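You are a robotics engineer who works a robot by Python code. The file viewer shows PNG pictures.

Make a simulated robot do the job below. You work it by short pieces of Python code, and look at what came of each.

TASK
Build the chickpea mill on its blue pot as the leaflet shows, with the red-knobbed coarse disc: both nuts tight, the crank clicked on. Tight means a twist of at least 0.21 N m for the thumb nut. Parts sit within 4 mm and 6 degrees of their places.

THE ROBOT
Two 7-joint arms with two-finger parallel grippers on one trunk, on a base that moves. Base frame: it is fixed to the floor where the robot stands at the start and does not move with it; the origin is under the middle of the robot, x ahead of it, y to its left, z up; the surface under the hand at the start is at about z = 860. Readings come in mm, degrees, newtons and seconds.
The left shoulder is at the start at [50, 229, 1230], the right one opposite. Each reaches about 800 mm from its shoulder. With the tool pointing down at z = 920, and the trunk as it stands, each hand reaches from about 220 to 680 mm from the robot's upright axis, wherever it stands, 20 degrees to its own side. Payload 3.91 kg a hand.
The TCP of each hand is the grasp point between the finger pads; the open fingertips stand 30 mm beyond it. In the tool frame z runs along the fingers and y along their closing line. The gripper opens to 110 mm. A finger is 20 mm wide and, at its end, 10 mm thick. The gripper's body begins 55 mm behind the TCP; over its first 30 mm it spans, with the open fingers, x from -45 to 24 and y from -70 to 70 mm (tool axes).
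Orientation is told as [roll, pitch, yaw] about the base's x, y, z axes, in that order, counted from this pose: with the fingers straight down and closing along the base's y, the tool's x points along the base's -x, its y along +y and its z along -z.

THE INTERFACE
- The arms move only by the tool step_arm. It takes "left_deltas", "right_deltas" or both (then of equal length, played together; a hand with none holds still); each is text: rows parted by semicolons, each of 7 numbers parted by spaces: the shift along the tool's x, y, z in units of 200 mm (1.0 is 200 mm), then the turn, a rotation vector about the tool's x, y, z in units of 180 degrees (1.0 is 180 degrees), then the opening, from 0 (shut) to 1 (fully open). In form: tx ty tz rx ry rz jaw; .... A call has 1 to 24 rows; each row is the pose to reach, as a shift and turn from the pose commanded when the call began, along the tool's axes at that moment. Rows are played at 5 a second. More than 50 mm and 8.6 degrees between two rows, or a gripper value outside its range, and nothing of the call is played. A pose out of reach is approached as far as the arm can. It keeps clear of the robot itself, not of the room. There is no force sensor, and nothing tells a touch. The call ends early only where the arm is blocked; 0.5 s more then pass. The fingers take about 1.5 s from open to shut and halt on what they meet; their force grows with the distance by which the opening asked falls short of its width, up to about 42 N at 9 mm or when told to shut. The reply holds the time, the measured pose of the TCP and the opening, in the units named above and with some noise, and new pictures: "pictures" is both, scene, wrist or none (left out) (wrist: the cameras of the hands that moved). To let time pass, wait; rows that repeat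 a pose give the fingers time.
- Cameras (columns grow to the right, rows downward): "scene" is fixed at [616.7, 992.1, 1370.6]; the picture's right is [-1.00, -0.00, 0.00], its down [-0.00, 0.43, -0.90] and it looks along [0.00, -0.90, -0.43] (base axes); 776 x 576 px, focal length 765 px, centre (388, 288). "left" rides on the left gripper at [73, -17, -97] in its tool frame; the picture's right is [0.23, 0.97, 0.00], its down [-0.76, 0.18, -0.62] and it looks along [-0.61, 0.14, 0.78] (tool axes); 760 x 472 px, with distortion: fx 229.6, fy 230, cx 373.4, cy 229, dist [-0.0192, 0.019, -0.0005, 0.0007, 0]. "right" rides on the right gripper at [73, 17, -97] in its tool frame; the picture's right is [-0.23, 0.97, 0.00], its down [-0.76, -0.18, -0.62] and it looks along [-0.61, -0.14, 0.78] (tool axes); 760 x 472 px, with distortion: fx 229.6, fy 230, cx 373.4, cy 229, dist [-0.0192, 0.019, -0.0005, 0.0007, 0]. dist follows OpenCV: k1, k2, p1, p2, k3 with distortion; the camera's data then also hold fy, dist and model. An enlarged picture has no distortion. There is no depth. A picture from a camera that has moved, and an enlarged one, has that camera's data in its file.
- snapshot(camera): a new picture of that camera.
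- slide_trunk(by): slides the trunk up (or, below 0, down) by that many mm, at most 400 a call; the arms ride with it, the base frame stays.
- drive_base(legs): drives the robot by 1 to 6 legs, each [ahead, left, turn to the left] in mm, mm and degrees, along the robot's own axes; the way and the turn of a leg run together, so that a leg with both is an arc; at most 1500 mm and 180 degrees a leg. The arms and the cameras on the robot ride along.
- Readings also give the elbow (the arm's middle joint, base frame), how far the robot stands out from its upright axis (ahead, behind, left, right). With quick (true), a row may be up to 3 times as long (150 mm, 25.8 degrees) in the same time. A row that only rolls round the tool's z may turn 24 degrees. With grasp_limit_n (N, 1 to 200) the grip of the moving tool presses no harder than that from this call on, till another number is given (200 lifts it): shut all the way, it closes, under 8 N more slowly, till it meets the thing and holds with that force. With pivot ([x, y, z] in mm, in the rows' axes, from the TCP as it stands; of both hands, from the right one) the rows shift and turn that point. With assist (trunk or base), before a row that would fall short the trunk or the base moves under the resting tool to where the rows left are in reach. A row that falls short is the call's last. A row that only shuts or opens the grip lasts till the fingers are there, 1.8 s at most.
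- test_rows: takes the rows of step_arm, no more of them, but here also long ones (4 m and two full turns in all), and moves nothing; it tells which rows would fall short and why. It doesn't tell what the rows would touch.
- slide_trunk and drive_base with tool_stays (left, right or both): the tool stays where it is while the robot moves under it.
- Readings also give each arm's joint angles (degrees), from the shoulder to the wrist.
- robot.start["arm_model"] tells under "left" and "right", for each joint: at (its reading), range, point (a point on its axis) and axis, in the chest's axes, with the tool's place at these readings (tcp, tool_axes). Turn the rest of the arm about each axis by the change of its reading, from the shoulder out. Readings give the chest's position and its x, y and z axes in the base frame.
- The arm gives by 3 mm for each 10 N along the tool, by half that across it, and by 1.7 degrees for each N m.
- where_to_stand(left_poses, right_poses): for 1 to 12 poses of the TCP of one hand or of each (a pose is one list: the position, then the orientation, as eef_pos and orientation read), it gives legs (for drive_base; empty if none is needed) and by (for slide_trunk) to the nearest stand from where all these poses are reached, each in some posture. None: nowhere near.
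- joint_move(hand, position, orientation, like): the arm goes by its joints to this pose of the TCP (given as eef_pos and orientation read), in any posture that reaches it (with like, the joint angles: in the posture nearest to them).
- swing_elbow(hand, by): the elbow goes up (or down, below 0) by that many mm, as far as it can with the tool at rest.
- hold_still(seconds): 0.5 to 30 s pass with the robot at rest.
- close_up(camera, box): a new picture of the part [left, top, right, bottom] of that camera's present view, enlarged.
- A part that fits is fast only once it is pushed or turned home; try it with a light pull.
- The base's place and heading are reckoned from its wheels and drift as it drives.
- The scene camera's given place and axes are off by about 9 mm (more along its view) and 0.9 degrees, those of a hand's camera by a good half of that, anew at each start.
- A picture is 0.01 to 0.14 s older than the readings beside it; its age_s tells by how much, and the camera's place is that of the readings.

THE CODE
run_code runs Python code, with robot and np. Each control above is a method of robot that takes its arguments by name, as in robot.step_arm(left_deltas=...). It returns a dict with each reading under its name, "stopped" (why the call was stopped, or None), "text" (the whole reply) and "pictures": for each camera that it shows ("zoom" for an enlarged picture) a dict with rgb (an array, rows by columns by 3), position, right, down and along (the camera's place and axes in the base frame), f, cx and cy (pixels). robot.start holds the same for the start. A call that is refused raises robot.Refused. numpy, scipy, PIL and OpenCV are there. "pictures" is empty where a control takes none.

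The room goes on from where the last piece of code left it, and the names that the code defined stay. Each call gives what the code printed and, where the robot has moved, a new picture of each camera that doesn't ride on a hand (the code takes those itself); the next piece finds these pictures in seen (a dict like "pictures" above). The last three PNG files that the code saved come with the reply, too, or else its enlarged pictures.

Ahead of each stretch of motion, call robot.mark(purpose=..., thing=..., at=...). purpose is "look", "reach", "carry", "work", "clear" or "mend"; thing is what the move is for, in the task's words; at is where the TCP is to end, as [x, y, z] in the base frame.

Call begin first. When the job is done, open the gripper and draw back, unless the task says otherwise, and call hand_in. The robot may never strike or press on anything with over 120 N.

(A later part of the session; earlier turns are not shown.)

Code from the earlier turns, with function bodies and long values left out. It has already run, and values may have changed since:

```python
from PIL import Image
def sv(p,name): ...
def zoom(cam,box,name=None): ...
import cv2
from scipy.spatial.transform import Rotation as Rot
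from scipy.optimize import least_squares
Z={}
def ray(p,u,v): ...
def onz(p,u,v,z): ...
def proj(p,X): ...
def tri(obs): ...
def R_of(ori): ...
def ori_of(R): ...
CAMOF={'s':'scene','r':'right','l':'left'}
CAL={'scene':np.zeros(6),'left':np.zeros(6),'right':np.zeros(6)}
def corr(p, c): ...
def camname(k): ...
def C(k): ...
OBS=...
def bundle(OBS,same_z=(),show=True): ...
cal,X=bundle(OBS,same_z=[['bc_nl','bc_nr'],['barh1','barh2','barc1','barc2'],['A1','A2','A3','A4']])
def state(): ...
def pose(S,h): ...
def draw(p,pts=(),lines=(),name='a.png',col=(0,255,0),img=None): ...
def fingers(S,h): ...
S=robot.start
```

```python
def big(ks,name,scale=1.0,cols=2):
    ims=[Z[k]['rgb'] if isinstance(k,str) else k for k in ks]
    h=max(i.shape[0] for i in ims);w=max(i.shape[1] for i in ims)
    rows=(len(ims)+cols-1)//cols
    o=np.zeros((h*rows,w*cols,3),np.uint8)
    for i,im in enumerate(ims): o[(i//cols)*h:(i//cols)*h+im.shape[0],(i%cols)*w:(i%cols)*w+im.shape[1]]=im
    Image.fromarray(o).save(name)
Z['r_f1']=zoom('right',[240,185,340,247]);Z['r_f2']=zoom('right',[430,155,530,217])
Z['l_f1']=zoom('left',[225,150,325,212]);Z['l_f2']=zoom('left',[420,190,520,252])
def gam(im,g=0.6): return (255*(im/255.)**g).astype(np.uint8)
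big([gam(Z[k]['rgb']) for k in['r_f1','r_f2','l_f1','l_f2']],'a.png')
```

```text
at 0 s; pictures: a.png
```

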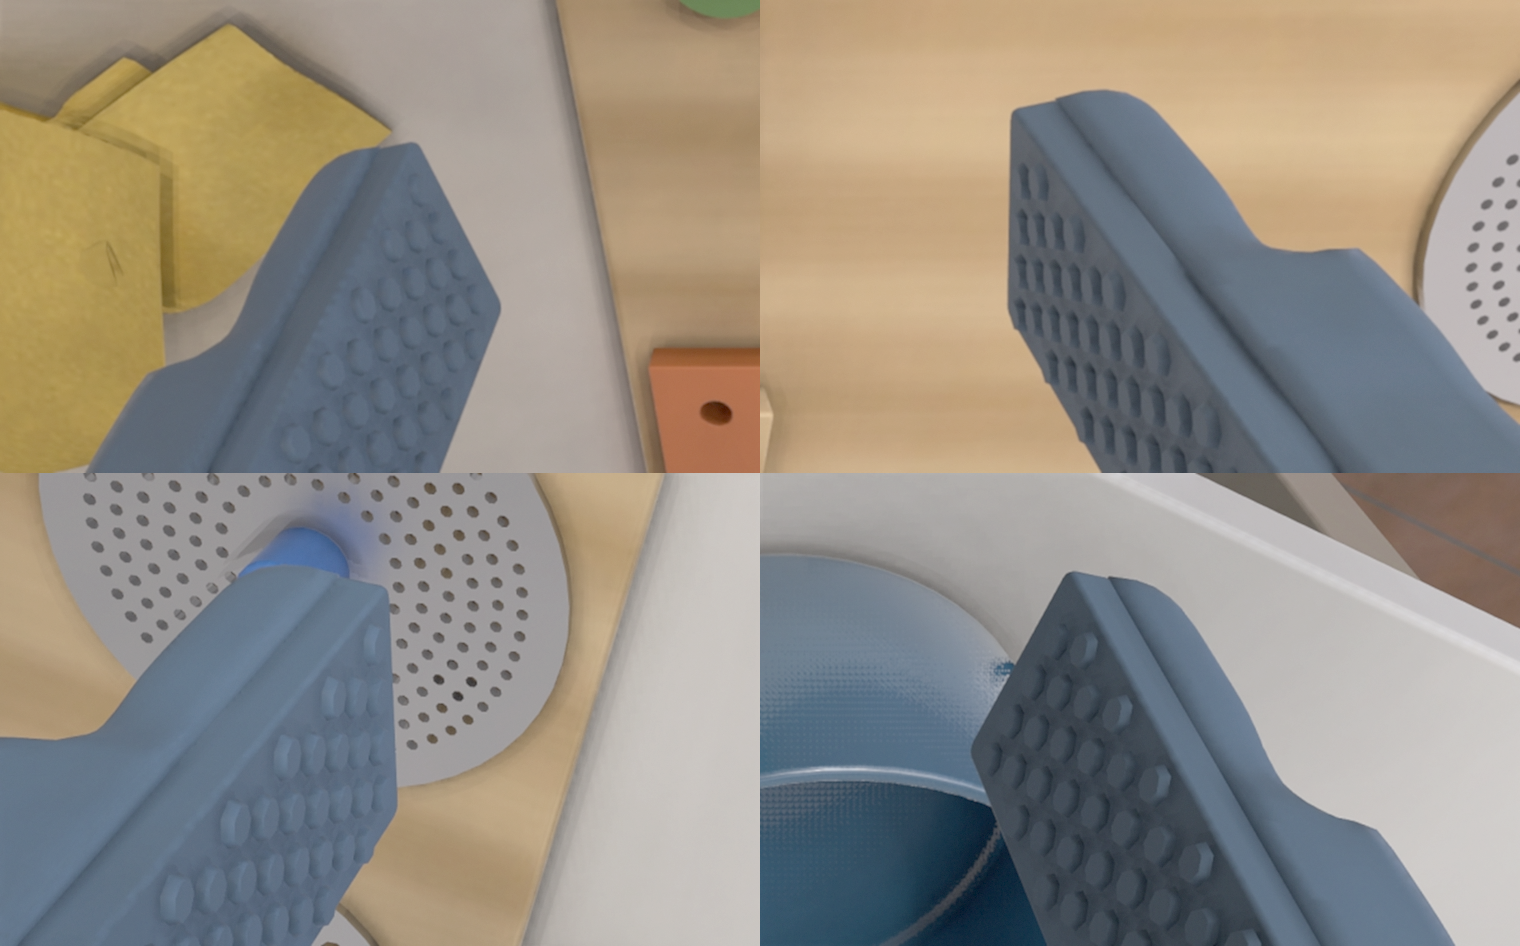

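```python
PL,RL=pose(S,'left');PR,RR=pose(S,'right')
FOBS=[('r_f1','right',(1,-1),417,141),('r_f1','right',(-1,-1),502,308),('r_f2','right',(1,1),252,108),('r_f2','right',(-1,1),248,311),
('l_f1','left',(1,-1),388,113),('l_f1','left',(-1,-1),398,337),('l_f2','left',(1,1),312,97),('l_f2','left',(-1,1),210,279),
('s_f','left',(-1,-1),261,351),('s_f','left',(1,-1),354,351)]
def bundle2(OBS,same_z=(),show=True):
    names=list(OBS);cams=['scene','left','right']
    X0=[tri([(C(k),u,v) for k,u,v in OBS[n]])[0] for n in names]
    x0=np.concatenate([CAL[c] for c in cams]+[[10,0.5,30]]+X0)
    def res(x,det=False):
        cal={c:x[6*i:6*i+6] for i,c in enumerate(cams)};fw,fd,fz=x[18:21];X=dict(zip(names,x[21:].reshape(-1,3)));r=[];D={}
        cache={}
        def cc(k):
            if k not in cache: cache[k]=corr(Z[k],cal[camname(k)])
            return cache[k]
        for n in names:
            for k,u,v in OBS[n]:
                p=cc(k);e=(proj(p,X[n])[0]-[u,v])
                dist=np.linalg.norm(X[n]-p['position'])
                sig=np.hypot(1.5,0.3*p['f']/dist)
                r+=list(e/sig);D[(n,k)]=e
        for k,h,(sx,sy),u,v in FOBS:
            P,R=pose(robot.start,h);Xf=P+R@[sx*fw,sy*(55+fd),fz];p=cc(k);e=proj(p,Xf)[0]-[u,v]
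            sig=np.hypot(1.5,(0.4 if k[0]!='s' else 0.7)*p['f']/np.linalg.norm(Xf-p['position']))
            r+=list(e/sig);D[(k,sx,sy)]=e
        r+=[(fw-10)/0.7,(fd-0.5)/0.5,(fz-30)/0.5]
        r+=list(cal['scene']/np.array([5,5,12,.6,.6,.6]))
        for c in['left','right']: r+=list(cal[c]/np.array([3,3,5,.35,.35,.35]))
        for g in same_z:
            for a in g[1:]: r.append((X[a][2]-X[g[0]][2])/0.3)
        return (cal,X,D) if det else np.array(r)
    s=least_squares(res,x0,loss='soft_l1')
    cal,X,D=res(s.x,True)
    if show:
        print('finger',s.x[18:21],[np.round(D[(k,sx,sy)],1).tolist() for k,h,(sx,sy),u,v in FOBS])
        for c in cams: print(c,np.round(cal[c],2).tolist())
        for n in names: print(n,X[n],[(k,np.round(D[(n,k)],1).tolist()) for k,_,_ in OBS[n]])
    return cal,X
OBS.pop('barc1')
cal,X=bundle2(OBS,same_z=[['bc_nl','bc_nr'],['barh1','barh2','barc2'],['A1','A2','A3','A4']])
CAL.update(cal)
```

```text
finger [ 9.8  1.1 29.9] [[-0.6, 0.2], [1.1, -0.5], [-0.9, -1.0], [-0.4, 0.1], [1.3, -0.8], [-0.1, 1.1], [-1.4, 0.2], [0.9, -0.0], [0.7, -0.5], [-0.5, -0.9]]
scene [-2.66, 2.27, 11.2, -1.16, -0.3, 0.18]
left [1.7, -1.12, 3.04, -0.02, -0.1, 0.26]
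right [-4.21, -1.67, -9.7, -0.19, 0.17, -0.12]
blueknob [525.1  82.6 891.3] [('s_disc', [1.1, 0.6]), ('r3', [-0.1, 1.5])]
bc_nl [484.8 151.3 868.2] [('s_disc', [-2.0, -0.6]), ('r3', [-0.1, -2.7]), ('l1', [0.3, 0.0])]
bc_nr [ 391.5 -273.4  868.2] [('s_crank', [-1.4, -0.9]), ('r4', [0.2, -1.4])]
hub [ 467.9 -129.6  888.8] [('s_crank', [0.8, -0.5]), ('r4', [-0.5, 0.8]), ('l4', [0.5, -0.2])]
barh1 [ 559.  -288.6  876.8] [('s_crank', [-0.4, 0.0]), ('r1', [0.3, -0.7]), ('l3', [-0.3, -0.1])]
barh2 [ 661.3 -311.3  876.7] [('r1', [0.8, -0.1]), ('l5', [-0.3, 0.2])]
studfar [ 659.2 -263.1  980.5] [('s_bowl', [-0.2, -0.7]), ('l3', [0.4, -1.0])]
A1 [ 527.4 -116.3  881. ] [('s_crank', [-0.7, 1.4]), ('l5', [-0.8, -0.6]), ('r1', [2.0, 0.7])]
A2 [ 528.9 -106.6  881.2] [('s_crank', [-3.1, 3.8]), ('l5', [-0.5, -1.8]), ('r1', [0.6, -0.0])]
A3 [ 577.1 -117.5  881. ] [('s_crank', [0.7, 0.3]), ('l5', [-0.2, 0.8])]
A4 [ 575.2 -126.6  880.9] [('s_crank', [1.5, -1.2]), ('l5', [0.1, 1.5])]
barc2 [ 547.1 -271.8  876.8] [('s_crank', [0.6, -0.6]), ('r1', [-3.3, -0.3]), ('l3', [2.2, 0.8])]
B1 [ 500.8 -232.5  880.8] [('s_crank', [0.9, 0.7]), ('r4', [-0.1, 1.3])]
B2 [ 503.2 -223.   880.2] [('s_crank', [0.3, 0.3]), ('r4', [-0.0, 0.4])]
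at 0 s; pictures: none, as the robot has not moved
```

```python
TH=np.linspace(0,2*np.pi,181)
def circ(c,r,R=None):
    P=np.stack([r*np.cos(TH),r*np.sin(TH),0*TH],1)
    if R is not None: P=P@R.T
    return np.array(c)+P
def edist(p,c,r,pts,R=None):
    # signed distance in px of image points to the projected circle
    q=proj(p,circ(c,r,R));a=q[:-1];b=q[1:];d=b-a;out=[]
    for pt in np.array(pts,float):
        t=np.clip(((pt-a)*d).sum(1)/(d*d).sum(1),0,1);e=pt-(a+t[:,None]*d);n=np.hypot(*e.T);i=n.argmin()
        out.append(n[i]*np.sign(d[i,0]*e[i,1]-d[i,1]*e[i,0]))
    return np.array(out)
def fit(model,x0,obs,prior=None,show=True):
    # model(x)->dict name:(c,r); obs: list (pic,name,pts)
    def res(x):
        M=model(x);r=[]
        for p,n,pts in obs:
            p=C(p) if isinstance(p,str) else p
            if len(M[n])==1: r+=list((proj(p,M[n][0])[0]-np.array(pts[0])))
            else: r+=list(edist(p,M[n][0],M[n][1],pts,M[n][2] if len(M[n])>2 else None))
        if prior: r+=list(prior(x))
        return np.array(r)
    s=least_squares(res,np.array(x0,float),loss='soft_l1',diff_step=None)
    if show: print(np.round(s.x,1).tolist(),'rms',np.round(np.sqrt((s.fun**2).mean()),2))
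    return s.x
print('pot');xp=fit(lambda x:{'rim':([x[0],x[1],x[2]],x[3])},[605,345,950,80],
 [('s_pot','rim',[(107,182),(626,178),(365,35),(365,325),(200,296),(540,292)]),('l2','rim',[(206,325),(400,191),(355,431),(250,245),(500,385)])])
print('bowl');xb=fit(lambda x:{'rim':([x[0],x[1],x[2]],x[3]),'fl':([x[0],x[1],x[4]],x[5]),'ft':([x[0],x[1],868.2],x[6])},[680,-160,955,95,900,85,60],
 [('s_bowl','rim',[(77,228),(668,212),(380,120),(370,317),(200,303),(560,288),(200,143),(560,141)]),('s_bowl','fl',[(124,385),(631,372),(380,466),(220,449),(560,437)]),('s_bowl','ft',[(380,555),(250,533),(500,534),(204,495),(558,487)]),
 ('l3','rim',[(174,350),(220,319),(330,338),(420,403),(270,438),(200,388)])])
print('red');xr=fit(lambda x:{'d':([x[0],x[1],x[2]],x[3]),'k':([x[0],x[1],x[2]],x[4]),'t':([x[0],x[1],x[5]],)},[640,50,871,50,8,891],
 [('s_disc','d',[(73,242),(363,238),(218,173),(218,308)]),('s_disc','k',[(218,247),(197,238),(239,238)]),('s_disc','t',[(217,188)])],prior=lambda x:[(x[2]-871.2)*10])
print('blue');xbl=fit(lambda x:{'d':([x[0],x[1],x[2]],x[3])},[525,82,871,50],
 [('s_disc','d',[(423,283),(725,290),(575,216),(575,359)]),('r3','d',[(233,262),(502,165),(430,102),(310,324)]),('l1','d',[(183,190),(280,102),(459,260),(380,358)])])
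p=C('s_parts')
print('nutA base',onz(p,277,281,868.2),'nutB base',onz(p,417,108,868.2),'washer',onz(p,387,483,868.2),'spring',onz(p,540,425,868.2),'rotor',onz(p,197,497,868.2))
print('stud near', onz(C('s_bowl'),271,259,980.5))
print('green',onz(C('r4'),233,260,885))
```

```text
pot
[613.7, 362.1, 945.1, 74.4] rms 2.07
bowl
[682.6, -164.4, 957.5, 89.2, 907.2, 78.9, 55.8] rms 2.23
red
[648.9, 44.9, 871.2, 51.7, 7.5, 891.0] rms 0.12
blue
[524.8, 82.9, 872.6, 52.0] rms 1.11
nutA base [ 817.2 -110.8  868.2] nutB base [ 794.6 -230.5  868.2] washer [773.6   6.7 868.2] spring [739.9 -24.6 868.2] rotor [818.1  13.9 868.2]
stud near [706.  -61.5 980.5]
green [ 439.7 -245.7  885. ]
at 0 s; pictures: none, as the robot has not moved
```

```python
from scipy.ndimage import map_coordinates, gaussian_filter
def snap(p,c,r,rng=4,arcs=None,R=None,step=3,minc=6,sig=0.8):
    q=proj(p,circ(c,r,R));im=gaussian_filter(p['rgb'].astype(float),(sig,sig,0));out=[]
    t=np.arange(-rng-1,rng+1.01,0.25)
    for i in range(0,180,step):
        a=np.degrees(TH[i])
        if arcs and not any(((a-a0)%360)<=((a1-a0)%360) for a0,a1 in arcs): continue
        d=q[i+1]-q[i-1 if i else 179];n=np.array([d[1],-d[0]]);n/=np.linalg.norm(n)
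        P=q[i]+t[:,None]*n
        if P.min()<1 or P[:,0].max()>im.shape[1]-2 or P[:,1].max()>im.shape[0]-2: continue
        v=np.stack([map_coordinates(im[:,:,k],[P[:,1],P[:,0]],order=1) for k in range(3)],1)
        g=np.linalg.norm(v[8:]-v[:-8],axis=1);j=g.argmax()
        if g[j]>minc and 0<j<len(g)-1: out.append(P[j+4])
    return out
def show(p,circles=(),pts2=(),pts=(),lines=(),g=0.7,name=None,col=(0,255,0)):
    p=C(p) if isinstance(p,str) else p
    im=np.ascontiguousarray(gam(p['rgb'],g))
    draw(p,pts=pts,lines=[circ(*c) for c in circles]+list(lines),img=im,name=None,col=col)
    for u,v in pts2: cv2.circle(im,(int(round(u)),int(round(v))),1,(255,0,0),-1)
    if name: Image.fromarray(im).save(name)
    return im
big([show('s_pot',[(xp[:3],xp[3]),([xp[0],xp[1],860],xp[3]-3)]),show('l2',[(xp[:3],xp[3]),([xp[0],xp[1],860],xp[3]-3)]),
 show('s_bowl',[(xb[:3],xb[3]),([xb[0],xb[1],xb[4]],xb[5]),([xb[0],xb[1],868.2],xb[6])]),show('l3',[(xb[:3],xb[3]),([xb[0],xb[1],xb[4]],xb[5]),([xb[0],xb[1],868.2],xb[6])])],'a.png')
```

```text
at 0 s; pictures: a.png
```

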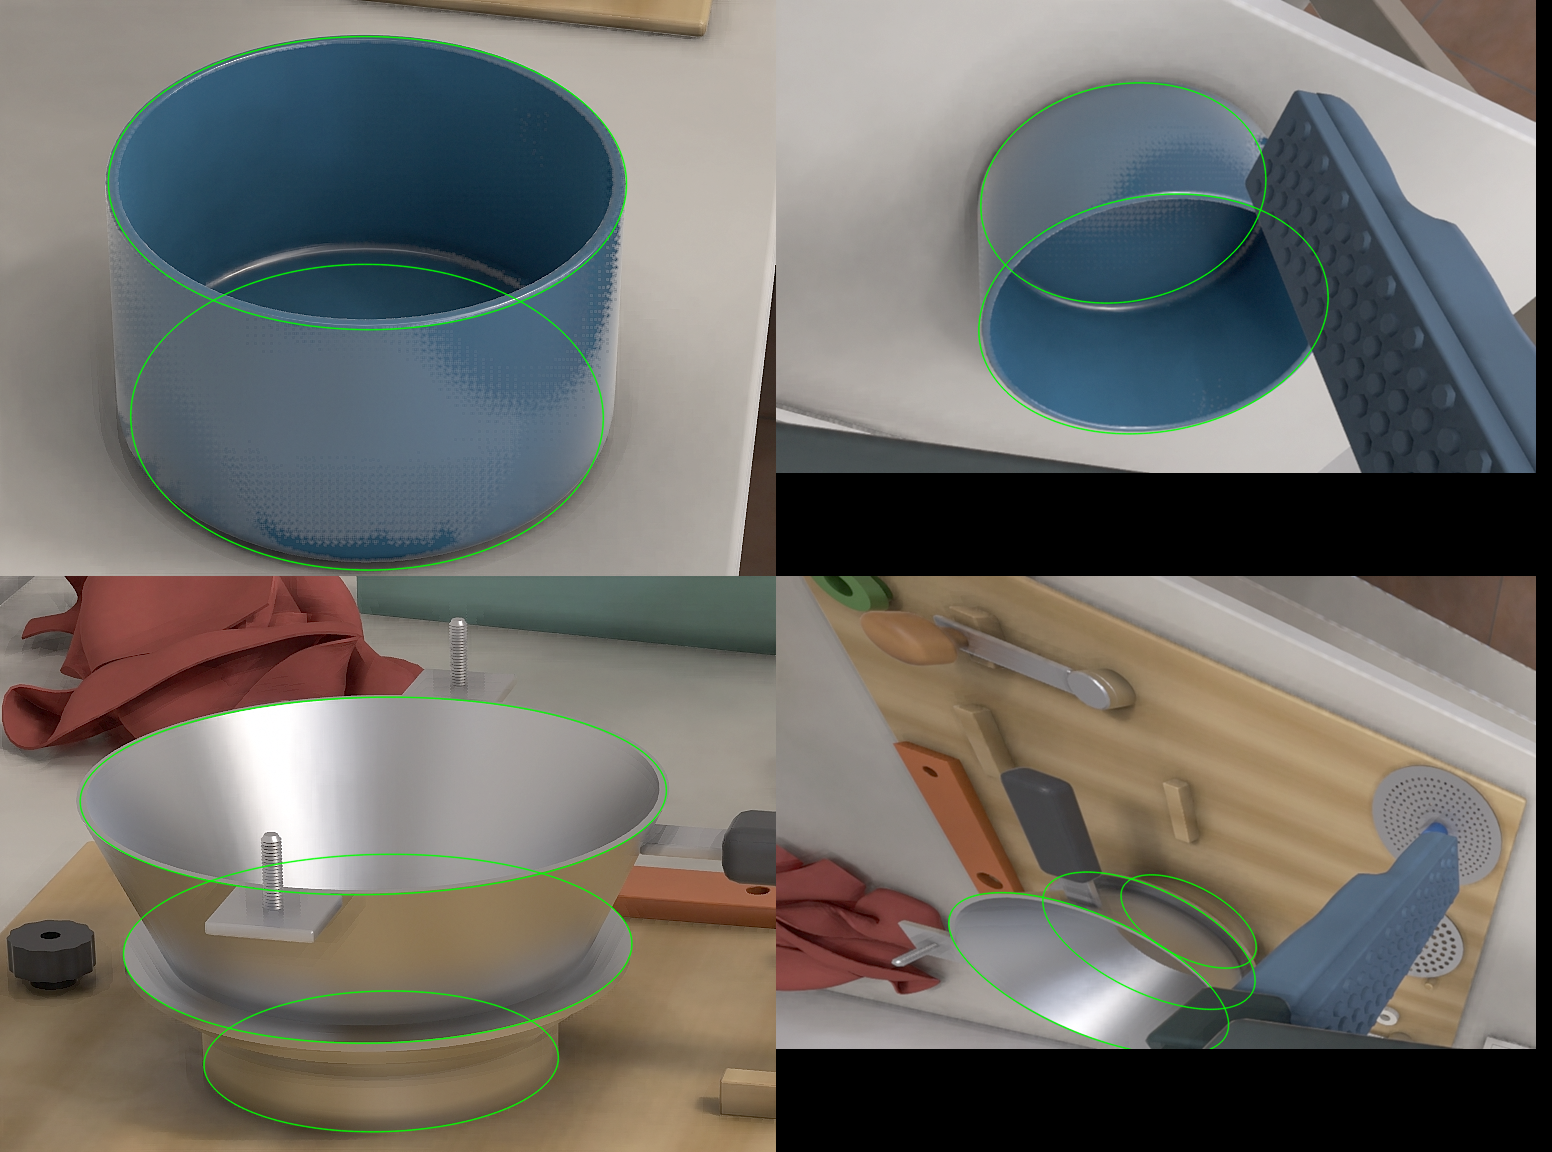

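```python
Z['s0']=robot.snapshot(camera='scene')['pictures']['scene'];Z['r0']=robot.snapshot(camera='right')['pictures']['right'];Z['l0']=robot.snapshot(camera='left')['pictures']['left']
p=C('s0')
print('edge',[onz(p,u,v,860) for u,v in[(503,570),(527,345),(550,140)]])
print('leaflet bottom',[onz(p,u,v,860) for u,v in[(259,334),(85,572)]])
print('wall foot',[onz(p,u,v,860) for u,v in[(326,115),(222,200)]])
pb=C('s_base')
for nm,(u,v) in dict(knee=(458,245),knee2=(478,300),base=(529,450),base2=(580,575),kneeL=(567,500)).items():
    o,d=ray(pb,u,v);print(nm,[ (o+d*(y-o[1])/d[1]).round() for y in(200,100,0,-100,-200,-300)])
print('other table leg foot',onz(pb,195,500,0))
pl=C('l0');pr=C('r0')
print('table corner (left cam)',onz(pl,551,229,860), 'other table corner',onz(pr,252,118,860),onz(pr,222,0,860))
print('leg foot L',onz(pl,436,122,0),tri([(pl,436,123),(pr,551,78)]))
print('white corner',tri([(pl,434,133),(pr,565,90)]))
print('white cabinet corner', [onz(pl,615,149,z) for z in(850,900)],[onz(pl,535,217,z) for z in(850,900)])
for h in['left','right']:
    for P in([818,14,930],[817,-111,905],[795,-230,905],[614,362,1000]):
        print(h,P,robot.where_to_stand(**{h+'_poses':[P+[0,0,0]]})['text'])
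```

```text
edge [array([526.7, 512.9, 860. ]), array([448.3, 145.3, 860. ]), array([ 245.4, -794.2,  860. ])]
leaflet bottom [array([794.5, 115.8, 860. ]), array([879.9, 514.8, 860. ])]
wall foot [array([  795.2, -1042. ,   860. ]), array([ 943.5, -391.5,  860. ])]
knee [array([306., 200., 760.]), array([266., 100., 683.]), array([226.,  -0., 606.]), array([ 186., -100.,  529.]), array([ 146., -200.,  452.]), array([ 106., -300.,  375.])]
knee2 [array([290., 200., 723.]), array([248., 100., 641.]), array([206.,   0., 559.]), array([ 164., -100.,  477.]), array([ 121., -200.,  396.]), array([  79., -300.,  314.])]
base [array([244., 200., 614.]), array([196., 100., 518.]), array([148.,   0., 422.]), array([ 100., -100.,  326.]), array([  53., -200.,  230.]), array([   5., -300.,  135.])]
base2 [array([198., 200., 514.]), array([144., 100., 405.]), array([ 90.,   0., 297.]), array([  36., -100.,  188.]), array([ -18., -200.,   80.]), array([ -72., -300.,  -29.])]
kneeL [array([216., 200., 575.]), array([164., 100., 474.]), array([113.,  -0., 373.]), array([  61., -100.,  272.]), array([   9., -200.,  172.]), array([ -42., -300.,   71.])]
other table leg foot [ 298.8 -370.6    0. ]
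table corner (left cam) [547.5 619.9 860. ] other table corner [ 337.6 -333.7  860. ] [ 229.9 -301.1  860. ]
leg foot L [567.5 581.7   0. ] (array([581.1, 585.5, -10.2]), array([7.4, 7.4]))
white corner (array([590.7, 537.9, 169.4]), array([9.4, 9.4]))
white cabinet corner [array([391.2, 614.6, 850. ]), array([385.6, 559.4, 900. ])] [array([534.1, 580.1, 850. ]), array([508.9, 529.7, 900. ])]
left [818, 14, 930] legs: [[150.0, 0.0, 0.0], [0.0, 0.0, -60.0]]
by: 0.0
left [817, -111, 905] legs: [[150.0, 0.0, 0.0], [0.0, 0.0, -60.0]]
by: -100.0
left [795, -230, 905] legs: [[150.0, 0.0, 0.0], [0.0, 0.0, -90.0]]
by: 0.0
left [614, 362, 1000] legs: [[150.0, 0.0, 0.0]]
by: 0.0
right [818, 14, 930] legs: [[225.0, 300.0, 0.0], [0.0, 0.0, 15.0]]
by: -100.0
right [817, -111, 905] legs: [[150.0, 0.0, 0.0], [0.0, 0.0, 60.0]]
by: 0.0
right [795, -230, 905] legs: [[150.0, -75.0, 0.0], [0.0, 0.0, 30.0]]
by: -100.0
right [614, 362, 1000] legs: [[225.0, 300.0, 0.0]]
by: 0.0
at 0 s; pictures: scene
```

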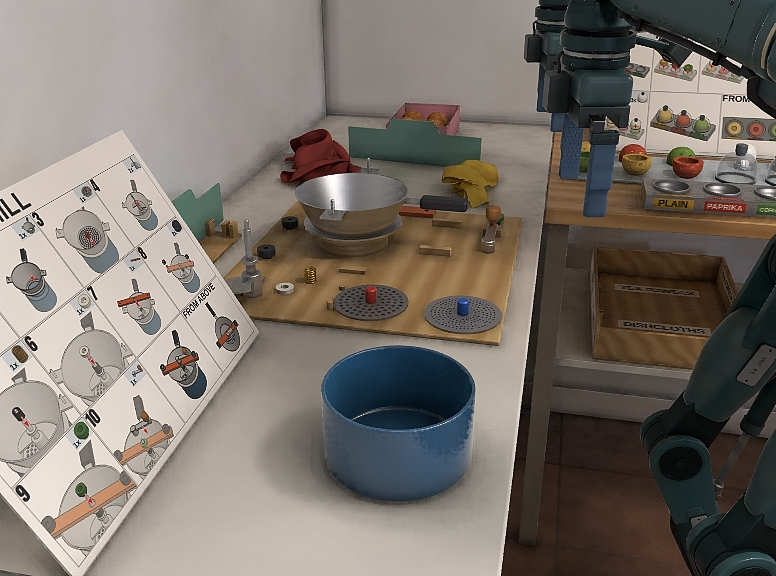

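```python
ANG=np.radians(-12.2);NA=np.array([np.cos(ANG),np.sin(ANG)]);NB=np.array([-np.sin(ANG),np.cos(ANG)])
def ab(P): return np.array([P[0]*NA[0]+P[1]*NA[1],P[0]*NB[0]+P[1]*NB[1]])
def xy(a,b): return a*NA+b*NB
for P in([1000,0,1000],[950,200,1000],[900,0,1000],[1100,0,1000],[1300,0,1000]):
    print(P,robot.where_to_stand(right_poses=[P+[0,0,0]])['text'].replace('\n',' '))
r=robot.where_to_stand(right_poses=[[818,14,930,0,0,0],[817,-111,905,0,0,0],[795,-230,905,0,0,0],[661,-311,900,0,0,0],[440,-246,900,0,0,0],[468,-130,900,0,0,0],[614,362,1000,0,0,0],[640,465,1040,0,0,0]],left_poses=[[490,420,1000,0,-30,0]])
print(r['text'])
for k in['l0','r0']:
    p=C(k);print(k,[[onz(p,u,0,z)[:2].round().tolist() for u in(100,200,300,380,460,560,660)] for z in(0,200,500)])
zoom('left',[280,60,560,234],'a.png');zoom('right',[230,0,620,140],'b.png')
```

```text
[1000, 0, 1000] legs: None by: None
[950, 200, 1000] legs: [[225.0, 300.0, 0.0], [0.0, 0.0, 60.0]] by: 0.0
[900, 0, 1000] legs: [[150.0, 75.0, 0.0], [0.0, 0.0, 60.0]] by: 0.0
[1100, 0, 1000] legs: None by: None
[1300, 0, 1000] legs: None by: None
legs: [[150.0, 150.0, 0.0], [0.0, 0.0, 60.0]]
by: -100.0
l0 [[[476.0, -788.0], [376.0, -446.0], [285.0, -85.0], [216.0, 208.0], [151.0, 502.0], [76.0, 864.0], [19.0, 1212.0]], [[456.0, -623.0], [372.0, -338.0], [296.0, -36.0], [238.0, 209.0], [184.0, 454.0], [122.0, 757.0], [74.0, 1047.0]], [[425.0, -376.0], [366.0, -175.0], [312.0, 38.0], [272.0, 210.0], [233.0, 383.0], [190.0, 596.0], [156.0, 800.0]]]
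r0 [[[-21.0, -1099.0], [38.0, -752.0], [113.0, -392.0], [179.0, -101.0], [248.0, 188.0], [339.0, 542.0], [438.0, 875.0]], [[32.0, -941.0], [81.0, -652.0], [144.0, -352.0], [199.0, -110.0], [256.0, 131.0], [332.0, 426.0], [415.0, 704.0]], [[112.0, -705.0], [147.0, -503.0], [191.0, -293.0], [229.0, -123.0], [269.0, 45.0], [322.0, 252.0], [381.0, 446.0]]]
at 0 s; pictures: scene, a.png, b.png
```

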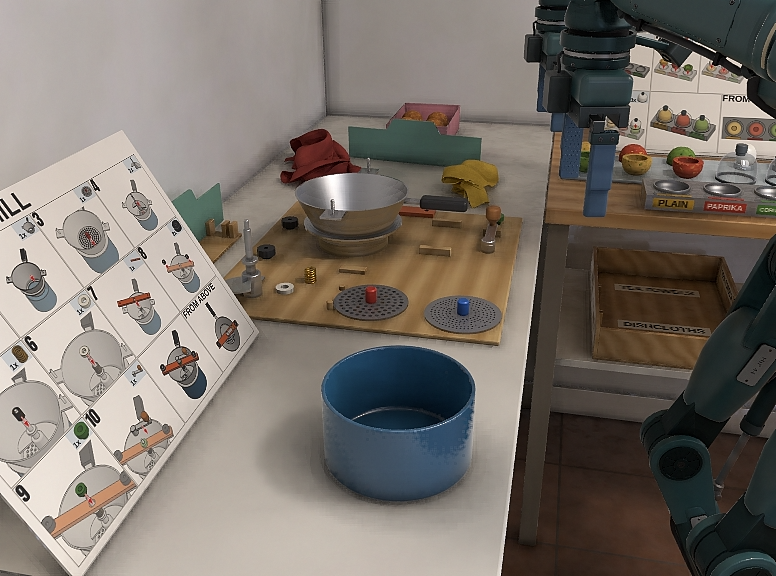

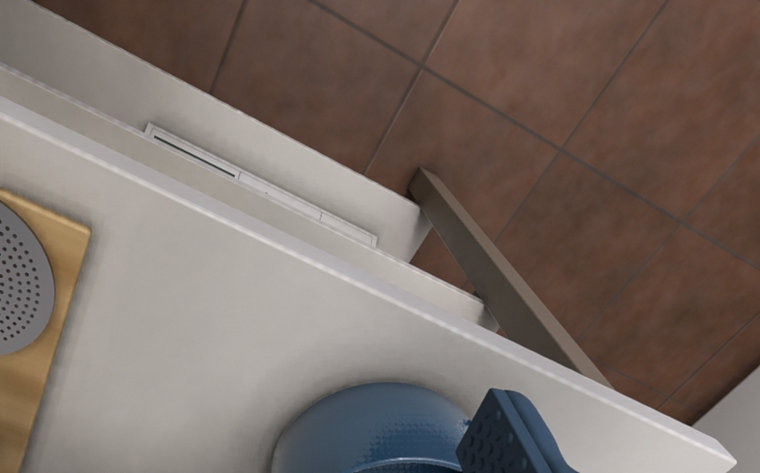

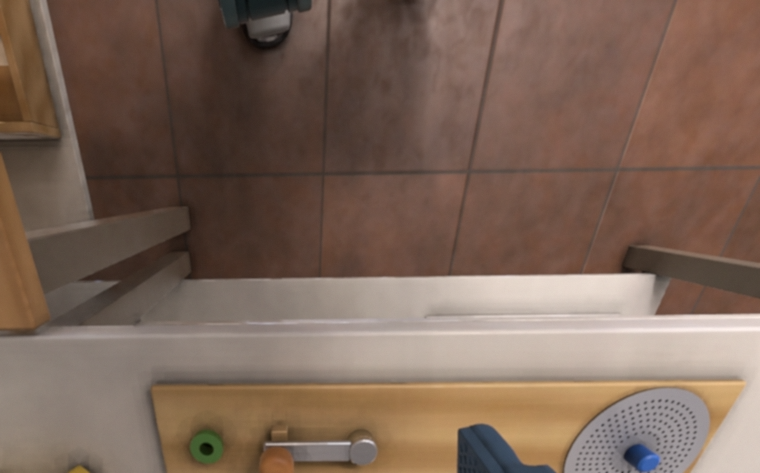

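```python
AM=robot.start['arm_model']
def rodr(a,t):
    K=np.array([[0,-a[2],a[1]],[a[2],0,-a[0]],[-a[1],a[0],0]]);return np.eye(3)+np.sin(t)*K+(1-np.cos(t))*K@K
ARM={h:dict(at=np.array(AM[h]['at']),rg=np.array(AM[h]['range']),pt=np.array(AM[h]['point']),ax=np.array(AM[h]['axis'])/np.linalg.norm(AM[h]['axis'],axis=1)[:,None],tcp=np.array(AM[h]['tcp']),R=np.array(AM[h]['tool_axes']).T) for h in AM}
def fk(h,q,full=False):
    A=ARM[h];R=np.eye(3);t=np.zeros(3);pts=[];axs=[]
    for i in range(7):
        pts.append(R@A['pt'][i]+t);axs.append(R@A['ax'][i])
        Ri=rodr(A['ax'][i],np.radians(q[i]-A['at'][i]));t=t+R@(A['pt'][i]-Ri@A['pt'][i]);R=R@Ri
    if full: return R@A['tcp']+t,R@A['R'],np.array(pts),np.array(axs)
    return R@A['tcp']+t,R@A['R']
def ik(h,P,R,q0,it=60):
    q=np.array(q0,float);rg=ARM[h]['rg'];mid=rg.mean(1);half=(rg[:,1]-rg[:,0])/2
    for k in range(it):
        p,Rc,pts,axs=fk(h,q,True)
        e=np.r_[(P-p)/300,Rot.from_matrix(R@Rc.T).as_rotvec()]
        J=np.r_[np.cross(axs,p-pts).T/300,axs.T]
        Ji=J.T@np.linalg.inv(J@J.T+1e-3*np.eye(6))
        u=(q-mid)/half;g=-0.15*u**5 if k<it-10 else 0*u
        dq=Ji@e+(np.eye(7)-Ji@J)@g
        m=np.abs(dq).max()
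        if m>0.3:dq*=0.3/m
        q=np.clip(q+np.degrees(dq),rg[:,0],rg[:,1])
    p,Rc=fk(h,q)
    return q,np.linalg.norm(P-p)+300*np.linalg.norm(Rot.from_matrix(R@Rc.T).as_rotvec())
def Rz(d): return Rot.from_euler('z',d,degrees=True).as_matrix()
def tochest(st,P,R):
    Rb=Rz(st[2]);return Rb.T@(np.array(P,float)-[st[0],st[1],st[3]]),Rb.T@R
tasks=[('right','handle',[545,-133,945],[0,-30,-13]),('right','disc',[649,45,905],[0,0,0]),('right','rotor',[818,14,970],[0,0,0]),('right','washer',[774,7,900],[0,0,0]),('right','nutA',[817,-111,905],[0,0,0]),('right','nutB',[795,-230,905],[0,0,0]),
('right','bar',[655,-310,900],[0,0,-12]),('right','green',[440,-246,905],[0,0,-12]),('right','crank',[468,-130,905],[0,0,-12]),('right','disc in',[614,362,950],[0,0,0]),('right','top',[614,362,1100],[0,0,0]),('right','studL',[636,464,1040],[0,0,0]),('right','studR',[592,260,1040],[0,0,0]),
('left','hold',[480,391,1000],[0,-30,-12]),('left','hold2',[500,440,1000],[0,-30,-35]),('left','handle',[545,-133,945],[0,-45,-13])]
for a0,b0,hd,zc in[(145,260,30,1230),(145,230,40,1230),(145,260,25,1180)]:
    st=[*xy(a0,b0),hd-12.2,zc];print('stand',np.round(st))
    for h,n,P,o in tasks:
        q,e=ik(h,*tochest(st,P,R_of(o)),ARM[h]['at']);print('  ',h,n,q.round(),round(e,1))
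```

```text
stand [ 197.  223.   18. 1230.]
   right handle [  64.  120. -109.  144. -156.   47.  -95.] 1.9
   right disc [  60.   69.  -81.  115. -108.   77. -115.] 0.0
   right rotor [  80.   55.  -88.   75.  -94.   83. -142.] 0.0
   right washer [  69.   60.  -85.   84.  -99.   76. -137.] 0.0
   right nutA [  68.   63.  -81.   65.  -94.   75. -161.] 0.0
   right nutB [  61.   70.  -75.   55.  -91.   74. -172.] 33.6
   right bar [  44.   97.  -78.   79.  -77.   58. -171.] 0.0
   right green [  21.  125.  -93.  123.  -88.   19. -154.] 0.0
   right crank [  24.  116.  -81.  138. -119.   37. -111.] 0.0
   right disc in [ 84.  13. -99.  89. -95.  79. -85.] 0.0
   right top [105.  13. -98.  90. -75.  85. -87.] 0.0
   right studL [ 94.  -7. -97.  60. -83.  86. -96.] 0.0
   right studR [ 97.  32. -98. 114. -86.  84. -81.] 0.0
   left hold [  83.   40. -102.  144. -136.   78. -100.] 0.0
   left hold2 [  82.   58.  -98.  137. -119.   58. -146.] 0.0
   left handle [  46.  -23. -105.   59. -164.   89.  -97.] 510.9
stand [ 190.  194.   28. 1230.]
   right handle [  72.  134. -122.  144. -160.   48.  -96.] 54.0
   right disc [  50.   79.  -73.  121. -109.   74. -109.] 0.0
   right rotor [  74.   68.  -81.   83.  -95.   84. -137.] 0.0
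   right washer [  59.   72.  -77.   91. -100.   74. -132.] 0.0
   right nutA [  55.   77.  -72.   74.  -93.   73. -155.] 0.0
   right nutB [  44.   86.  -67.   66.  -83.   68. -172.] 8.6
   right bar [  58.  109. -100.   86.  -74.   52. -170.] 0.0
   right green [  13.  127. -103.  127. -115.    2. -123.] 0.0
   right crank [  31.  122.  -98.  142. -131.   32. -100.] 0.0
   right disc in [ 84.  21. -98.  93. -96.  80. -80.] 0.0
   right top [105.  22. -99.  94. -76.  86. -81.] 0.0
   right studL [ 94.   3. -97.  65. -83.  86. -91.] 0.0
   right studR [ 96.  41. -97. 118. -87.  85. -76.] 0.0
   left hold [  85.   36. -101.  136. -130.   70. -113.] 0.0
   left hold2 [  89.   47. -103.  126. -109.   51. -158.] 0.0
   left handle [  40.  -23. -109.   64. -164.   88. -102.] 519.1
stand [ 197.  223.   13. 1180.]
   right handle [  53.  118.  -84.  144. -139.   50. -101.] 42.3
   right disc [  73.   63.  -86.  114. -102.   83. -115.] 0.0
   right rotor [  89.   47.  -92.   70.  -90.   87. -144.] 0.0
   right washer [  78.   53.  -89.   82.  -96.   81. -138.] 0.0
   right nutA [  78.   56.  -86.   63.  -93.   81. -161.] 0.0
   right nutB [  75.   65.  -83.   55.  -91.   81. -172.] 30.0
   right bar [  47.   93.  -66.   81.  -84.   71. -168.] 0.0
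   right green [  42.  129.  -89.  127.  -87.   43. -158.] 0.0
   right crank [  33.  118.  -72.  142. -103.   50. -122.] 0.0
   right disc in [ 91.   7. -99.  86. -88.  81. -88.] 0.0
   right top [112.   6. -97.  82. -68.  88. -93.] 0.0
   right studL [ 100.  -15.  -95.   51.  -78.   90. -102.] 0.0
   right studR [105.  25. -98. 108. -77.  85. -86.] 0.0
   left hold [  94.   46.  -98.  144. -123.   80.  -97.] 66.7
   left hold2 [  85.   66.  -88.  143. -110.   64. -147.] 0.0
   left handle [  62.  -23.  -99.   63. -156.   92.  -93.] 471.9
at 0 s; pictures: none, as the robot has not moved
```

```python
def box(c,ang,r0,r1,w,z0,z1):
    d=np.array([np.cos(np.radians(ang)),np.sin(np.radians(ang)),0]);n=np.array([-d[1],d[0],0]);c=np.array([c[0],c[1],0.])
    V=lambda r,s,z:c+d*r+n*s*w/2+[0,0,z]
    L=[np.array([V(r0,-1,z),V(r1,-1,z),V(r1,1,z),V(r0,1,z),V(r0,-1,z)]) for z in(z0,z1)]
    L+=[np.array([V(r,s,z0),V(r,s,z1)]) for r in(r0,r1) for s in(-1,1)]
    return L
Z['r5']=zoom('right',[380,205,480,280]);Z['s_h']=zoom('scene',[395,175,480,238])
B=box(xb,166.9,112,192,22,936,955)
big([show(k,lines=B) for k in['s_h','r5','l5','s_bowl']],'a.png')
# rotor profile
p=C('s_parts')
def prof(p,cxy,rows):
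    for nm,(u0,u1,v) in rows.items():
        o,d=ray(p,(u0+u1)/2,v);t=(cxy[1]-o[1])/d[1];Xc=o+d*t
        dep=(Xc-p['position'])@p['along']
        o0,d0=ray(p,u0,v);o1,d1=ray(p,u1,v)
        print(nm,Xc,'dia',round(np.linalg.norm(d0-d1)*t,1))
prof(p,[818,14],dict(base=(141,255,497),hubtop=(130,245,380),neck=(153,215,345),collar_top=(129,228,293),collar_bot=(130,229,309),shaft=(148,192,200),shoulder=(139,185,120),tip=(141,173,66)))
prof(p,[773.6,6.7],dict(base=(333,442,483),top=(333,442,459),hole=(363,412,459)))
prof(p,[739.9,-24.6],dict(base=(503,578,425),top=(500,575,355)))
prof(p,[817.2,-110.8],dict(base=(247,308,281),b=(222,333,266),top=(220,331,229),hole=(262,288,228)))
```

```text
base [817.9  14.  868.3] dia 26.8
hubtop [817.7  14.  899.2] dia 26.7
neck [817.8  14.  908.3] dia 14.3
collar_top [817.9  14.  921.7] dia 22.7
collar_bot [818.   14.  917.6] dia 22.8
shaft [817.8  14.  945.4] dia 10.0
shoulder [817.9  14.  965.3] dia 10.4
tip [817.9  14.  978.5] dia 7.2
base [773.5   6.7 868.2] dia 25.9
top [773.1   6.7 874.6] dia 25.9
hole [773.1   6.7 874.6] dia 11.6
base [739.7 -24.6 868.2] dia 18.4
top [739.5 -24.6 887.2] dia 18.2
base [ 817.1 -110.8  868.2] dia 15.8
b [ 816.8 -110.8  872.5] dia 28.8
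top [ 816.5 -110.8  883.1] dia 28.7
hole [ 816.6 -110.8  883.4] dia 6.7
at 0 s; pictures: a.png
```

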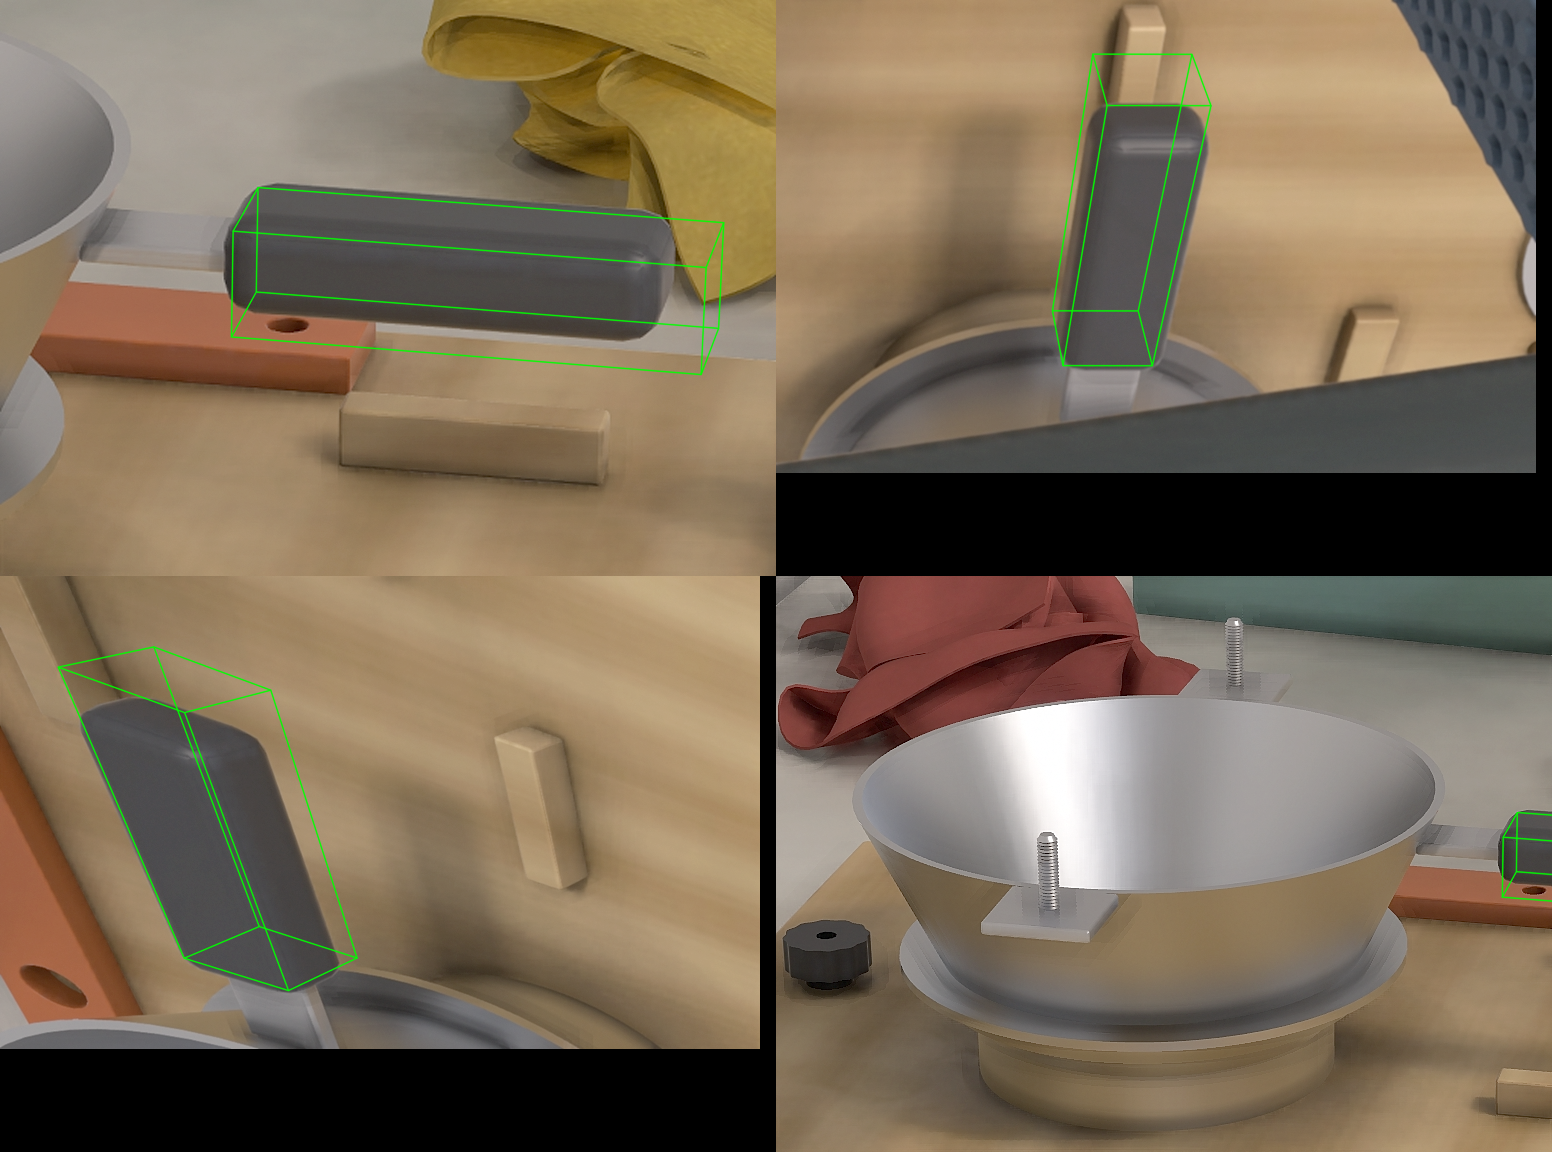

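```python
from scipy.spatial.transform import Slerp
CMD={h:[*pose(robot.start,h),1.0] for h in('left','right')}
CMD['left'][1]=R_of([0,0,0]);CMD['right'][1]=R_of([0,0,0])
LAST=robot.start
def dense(h,wps,blend=40):
    # wps: list of (pos, R or orientation or None, jaw or None); rounded corners
    Ps=[CMD[h][0]];Rs=[CMD[h][1]];Js=[CMD[h][2]]
    for w in wps:
        Ps.append(np.array(w[0],float) if w[0] is not None else Ps[-1])
        r=w[1] if len(w)>1 else None
        Rs.append(Rs[-1] if r is None else (np.array(r) if np.ndim(r)==2 else R_of(r)))
        Js.append(Js[-1] if len(w)<3 or w[2] is None else w[2])
    n=len(Ps)-1;Ps=np.array(Ps);L=np.linalg.norm(np.diff(Ps,axis=0),axis=1)+1e-9
    t=np.linspace(0,n,n*100+1);P=np.stack([np.interp(t,np.arange(n+1),Ps[:,k]) for k in range(3)],1)
    for i in range(1,n):
        b=wps[i-1][3] if len(wps[i-1])>3 else blend
        if b<=0 or L[i-1]<1 or L[i]<1: continue
        f0=min(b/L[i-1],0.5 if i>1 else 0.8);f1=min(b/L[i],0.5 if i<n-1 else 0.8)
        A=Ps[i]+(Ps[i-1]-Ps[i])*f0;Bq=Ps[i]+(Ps[i+1]-Ps[i])*f1
        m=(t>=i-f0)&(t<=i+f1);s=np.interp(t[m],[i-f0,i,i+f1],[0,.5,1])[:,None]
        P[m]=(1-s)**2*A+2*s*(1-s)*Ps[i]+s*s*Bq
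    Rr=Slerp(np.arange(n+1),Rot.from_matrix(np.array(Rs)))(t)
    return P,Rr,np.interp(t,np.arange(n+1),Js)
def plan(h,wps,v=42,w=7.6,n=None,blend=40,ease=True):
    P,Rr,J=dense(h,wps,blend)
    ds=np.maximum.reduce([np.linalg.norm(np.diff(P,axis=0),axis=1)/v,np.degrees((Rr[:-1].inv()*Rr[1:]).magnitude())/w,np.abs(np.diff(J))/0.2])+1e-9
    s=np.r_[0,np.cumsum(ds)];T=s[-1]
    N=n or (max(1,int(np.ceil(T))) if (T<1.5 or not ease) else int(np.ceil(T+1.2)))
    wt=np.ones(N)
    if N>=3 and ease: wt[0]=0.55;wt[-1]=0.4;wt[-2]=min(wt[-2],0.85)
    u=np.cumsum(wt)/wt.sum()*T;idx=np.interp(u,s,np.arange(len(s)))
    sl=Slerp(np.arange(len(s)),Rr)
    return [(np.array([np.interp(i,np.arange(len(s)),P[:,k]) for k in range(3)]),sl(min(i,len(s)-1)).as_matrix(),float(np.interp(i,np.arange(len(s)),J))) for i in idx]
def rows(h,pl):
    P0,R0,_=CMD[h];o=[]
    for P,R,j in pl:
        d=R0.T@(P-P0)/200;rv=Rot.from_matrix(R0.T@R).as_rotvec()/np.pi
        o.append(' '.join('%.5f'%x for x in[*d,*rv,min(1,max(0,j))]))
    return '; '.join(o)
def test(**pls):
    r=robot.test_rows(**{h+'_deltas':rows(h,pl) for h,pl in pls.items()});print(r['text']);return r
LOG=[]
def rep(r,hs=('left','right')):
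    for h in hs:
        P,R=pose(r,h);e=Rot.from_matrix(R@CMD[h][1].T).as_rotvec()
        print(h,'t',r['clock'],'pos',P,'ori',r[h+'_orientation'],'gap',r[h+'_finger_gap'],'| meas-cmd',P-CMD[h][0],np.degrees(e),'q',np.round(r[h+'_joint angles']).astype(int).tolist())
def play(quiet=False,opts={},**pls):
    global LAST
    N=len(next(iter(pls.values())))
    for i in range(0,N,24):
        r=robot.step_arm(**{h+'_deltas':rows(h,pl[i:i+24]) for h,pl in pls.items()},**opts);LAST=r
        if r['stopped']:
            print('STOPPED',r['text'])
            for h in pls: CMD[h]=[*pose(r,h),pls[h][min(i+23,N-1)][2]]
            raise RuntimeError('stopped')
        for h,pl in pls.items(): CMD[h]=list(pl[min(i+23,N-1)])
        LOG.append(r)
    if not quiet: rep(r,pls.keys())
    return r
def both(lw,rw,**k):
    n=max(len(plan('left',lw,**k)),len(plan('right',rw,**k)))
    return dict(left=plan('left',lw,n=n,**k),right=plan('right',rw,n=n,**k))
def ikpath(h,pl,st,q0):
    q=np.array(q0,float);out=[]
    for P,R,j in pl:
        q,e=ik(h,*tochest(st,P,R),q,it=25);out.append(np.r_[q.round(),round(e,1)])
    return np.array(out)
hd=np.array([np.cos(np.radians(166.9)),np.sin(np.radians(166.9)),0])
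Gh=np.array([xb[0],xb[1],947.5])+hd*133
Rh=R_of([0,-42,-13.1]);print(Gh,Rh[:,2]*100)
pre=Gh-Rh[:,2]*25+[0,0,45]
pls=both([([470,20,1090],[0,-25,-8],0.7),(pre,Rh,0.55)],[([375,-325,1110],[0,0,0],0.6)])
print(len(pls['left']));test(**pls)
ST=[200,225,17,1230]
for th,tilt in[(150,42),(155,42),(160,42),(150,35),(145,42)]:
    g=np.array([xp[0],xp[1],995])+133*np.array([np.cos(np.radians(th)),np.sin(np.radians(th)),0])
    for dz in(0,70):
        Pc,Rc=tochest(ST,g+[0,0,dz],R_of([0,-tilt,th-180]))
        q,e=ik('left',Pc,Rc,ARM['left']['at']);print(th,tilt,dz,q.round(),round(e,1),end=' ')
        print(robot.test_rows(left_deltas=rows('left',[(Pc+[0,0,1230],Rc,1)]))['text'].replace('\n',' ')[:200])
```

```text
[ 553.1 -134.2  947.5] [ 65.2 -15.2 -74.3]
11
every row is in reach
150 42 0 [  65.   62.  -89.  143. -142.   54. -135.] 0.0 every row is in reach
150 42 70 [  82.   63.  -88.  144. -125.   58. -135.] 38.9 left hand would fall short: row 1 (row 1: joint 4 at its end (1 is at the shoulder); short by 24.0 mm and 10.0 degrees; the last pose is in reach with the trunk moved by -150.0 mm; with assist the rob
155 42 0 [  62.   59.  -88.  144. -149.   62. -127.] 20.8 left hand would fall short: row 1 (row 1: joint 4 at its end (1 is at the shoulder); short by 36.0 mm and 10.0 degrees; the last pose is in reach with the trunk moved by 50.0 mm; with assist the robot
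155 42 70 [  81.   60.  -88.  144. -131.   64. -124.] 71.3 left hand would fall short: row 1 (row 1: joint 4 at its end (1 is at the shoulder); short by 39.0 mm and 13.0 degrees; the last pose is in reach with the trunk moved by -150.0 mm; with assist the rob
160 42 0 [  63.   54.  -91.  144. -154.   69. -117.] 41.3 left hand would fall short: row 1 (row 1: joint 4 at its end (1 is at the shoulder); short by 50.0 mm and 13.0 degrees; the last pose is in reach with the trunk moved by 50.0 mm; with assist the robot
160 42 70 [  83.   55.  -91.  144. -135.   71. -113.] 93.7 left hand would fall short: row 1 (row 1: joint 4 at its end (1 is at the shoulder); short by 49.0 mm and 15.0 degrees; the last pose is in reach with the trunk moved by -150.0 mm; with assist the rob
150 35 0 [  74.   58.  -94.  142. -133.   59. -135.] 0.0 every row is in reach
150 35 70 [  87.   59.  -90.  144. -116.   63. -136.] 4.8 left hand would fall short: row 1 (row 1: joint 4 at its end (1 is at the shoulder); short by 4.0 mm and 1.0 degrees; the last pose is in reach with the trunk moved by -50.0 mm; with assist the robot 
145 42 0 [  71.   65.  -94.  140. -135.   46. -144.] 0.0 every row is in reach
145 42 70 [  83.   66.  -89.  144. -118.   52. -146.] 0.0 every row is in reach
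at 0 s; pictures: scene
```

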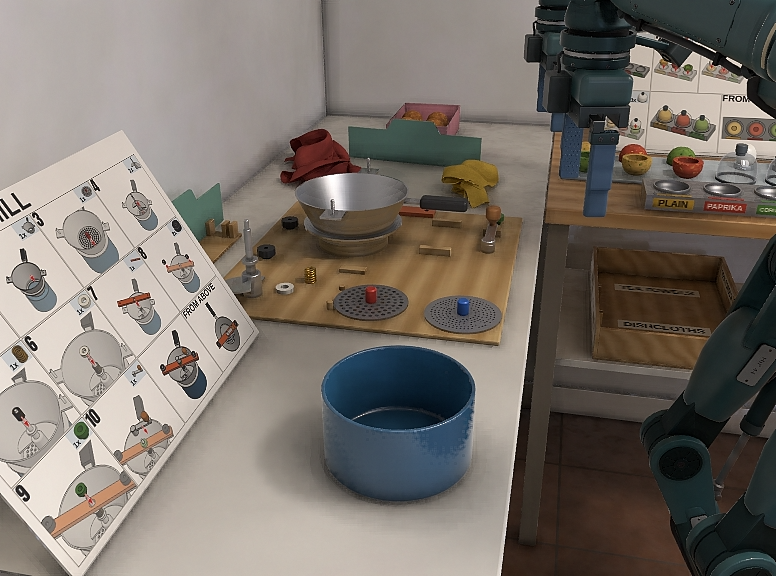

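```python
ST=[192,210,20,1230];THH=145
Rh=R_of([0,-40,-13.1])
g=np.array([xp[0],xp[1],995])+133*np.array([np.cos(np.radians(THH)),np.sin(np.radians(THH)),0])
for dz in(0,80):
    Pc,Rc=tochest(ST,g+[0,0,dz],R_of([0,-40,THH-180]));print(Pc+[0,0,1230],ori_of(Rc),ik('left',Pc,Rc,ARM['left']['at']))
print('disc in robot frame',tochest(ST,[649,45,1230],np.eye(3))[0])
pre=Gh-Rh[:,2]*20+[0,0,40]
pls=both([([480,30,1085],[0,-22,-8],0.75),(pre,Rh,0.55)],[([372,-330,1105],[0,0,-20],0.6)])
r=test(**pls)
if 'every row' in r['text']:
    robot.mark(purpose='reach',thing='mill bowl (by its handle)',at=Gh.tolist())
    play(**pls)
    Z['l6']=zoom('left',[250,120,510,282]);Z['s_h2']=zoom('scene',[380,130,540,249])
    B=box(xb,166.9,110,184,24,939,956)
    big([show(k,lines=B+fingers(LAST,'left')) for k in['l6','s_h2']],'a.png')
```

```text
[372.  107.6 995. ] [  0. -40. -55.] (array([  79.1,   60.9,  -99.4,  135.5, -127.1,   44.4, -148.9]), np.float64(2.3302630933933774e-13))
[ 372.   107.6 1075. ] [  0. -40. -55.] (array([  87.7,   62.4,  -89.8,  138.6, -109.1,   52.8, -152.9]), np.float64(2.119729015508317e-13))
disc in robot frame [ 373.  -311.4    0. ]
every row is in reach
left t 3.1 pos [ 540.5 -131.3 1000.1] ori [0.2, -40.0, -13.1] gap 60.3 | meas-cmd [-0.   0.  -2.7] [ 0.1 -0.   0.1] q [83, -4, -98, 76, -134, 69, -102]
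right t 3.1 pos [ 372.1 -330.4 1104.5] ori [0.0, -0.2, -20.2] gap 65.8 | meas-cmd [ 0.1 -0.4 -0.5] [-0.1 -0.2 -0.2] q [79, 74, -65, 119, -86, 104, -115]
at 3 s; pictures: scene, a.png
```

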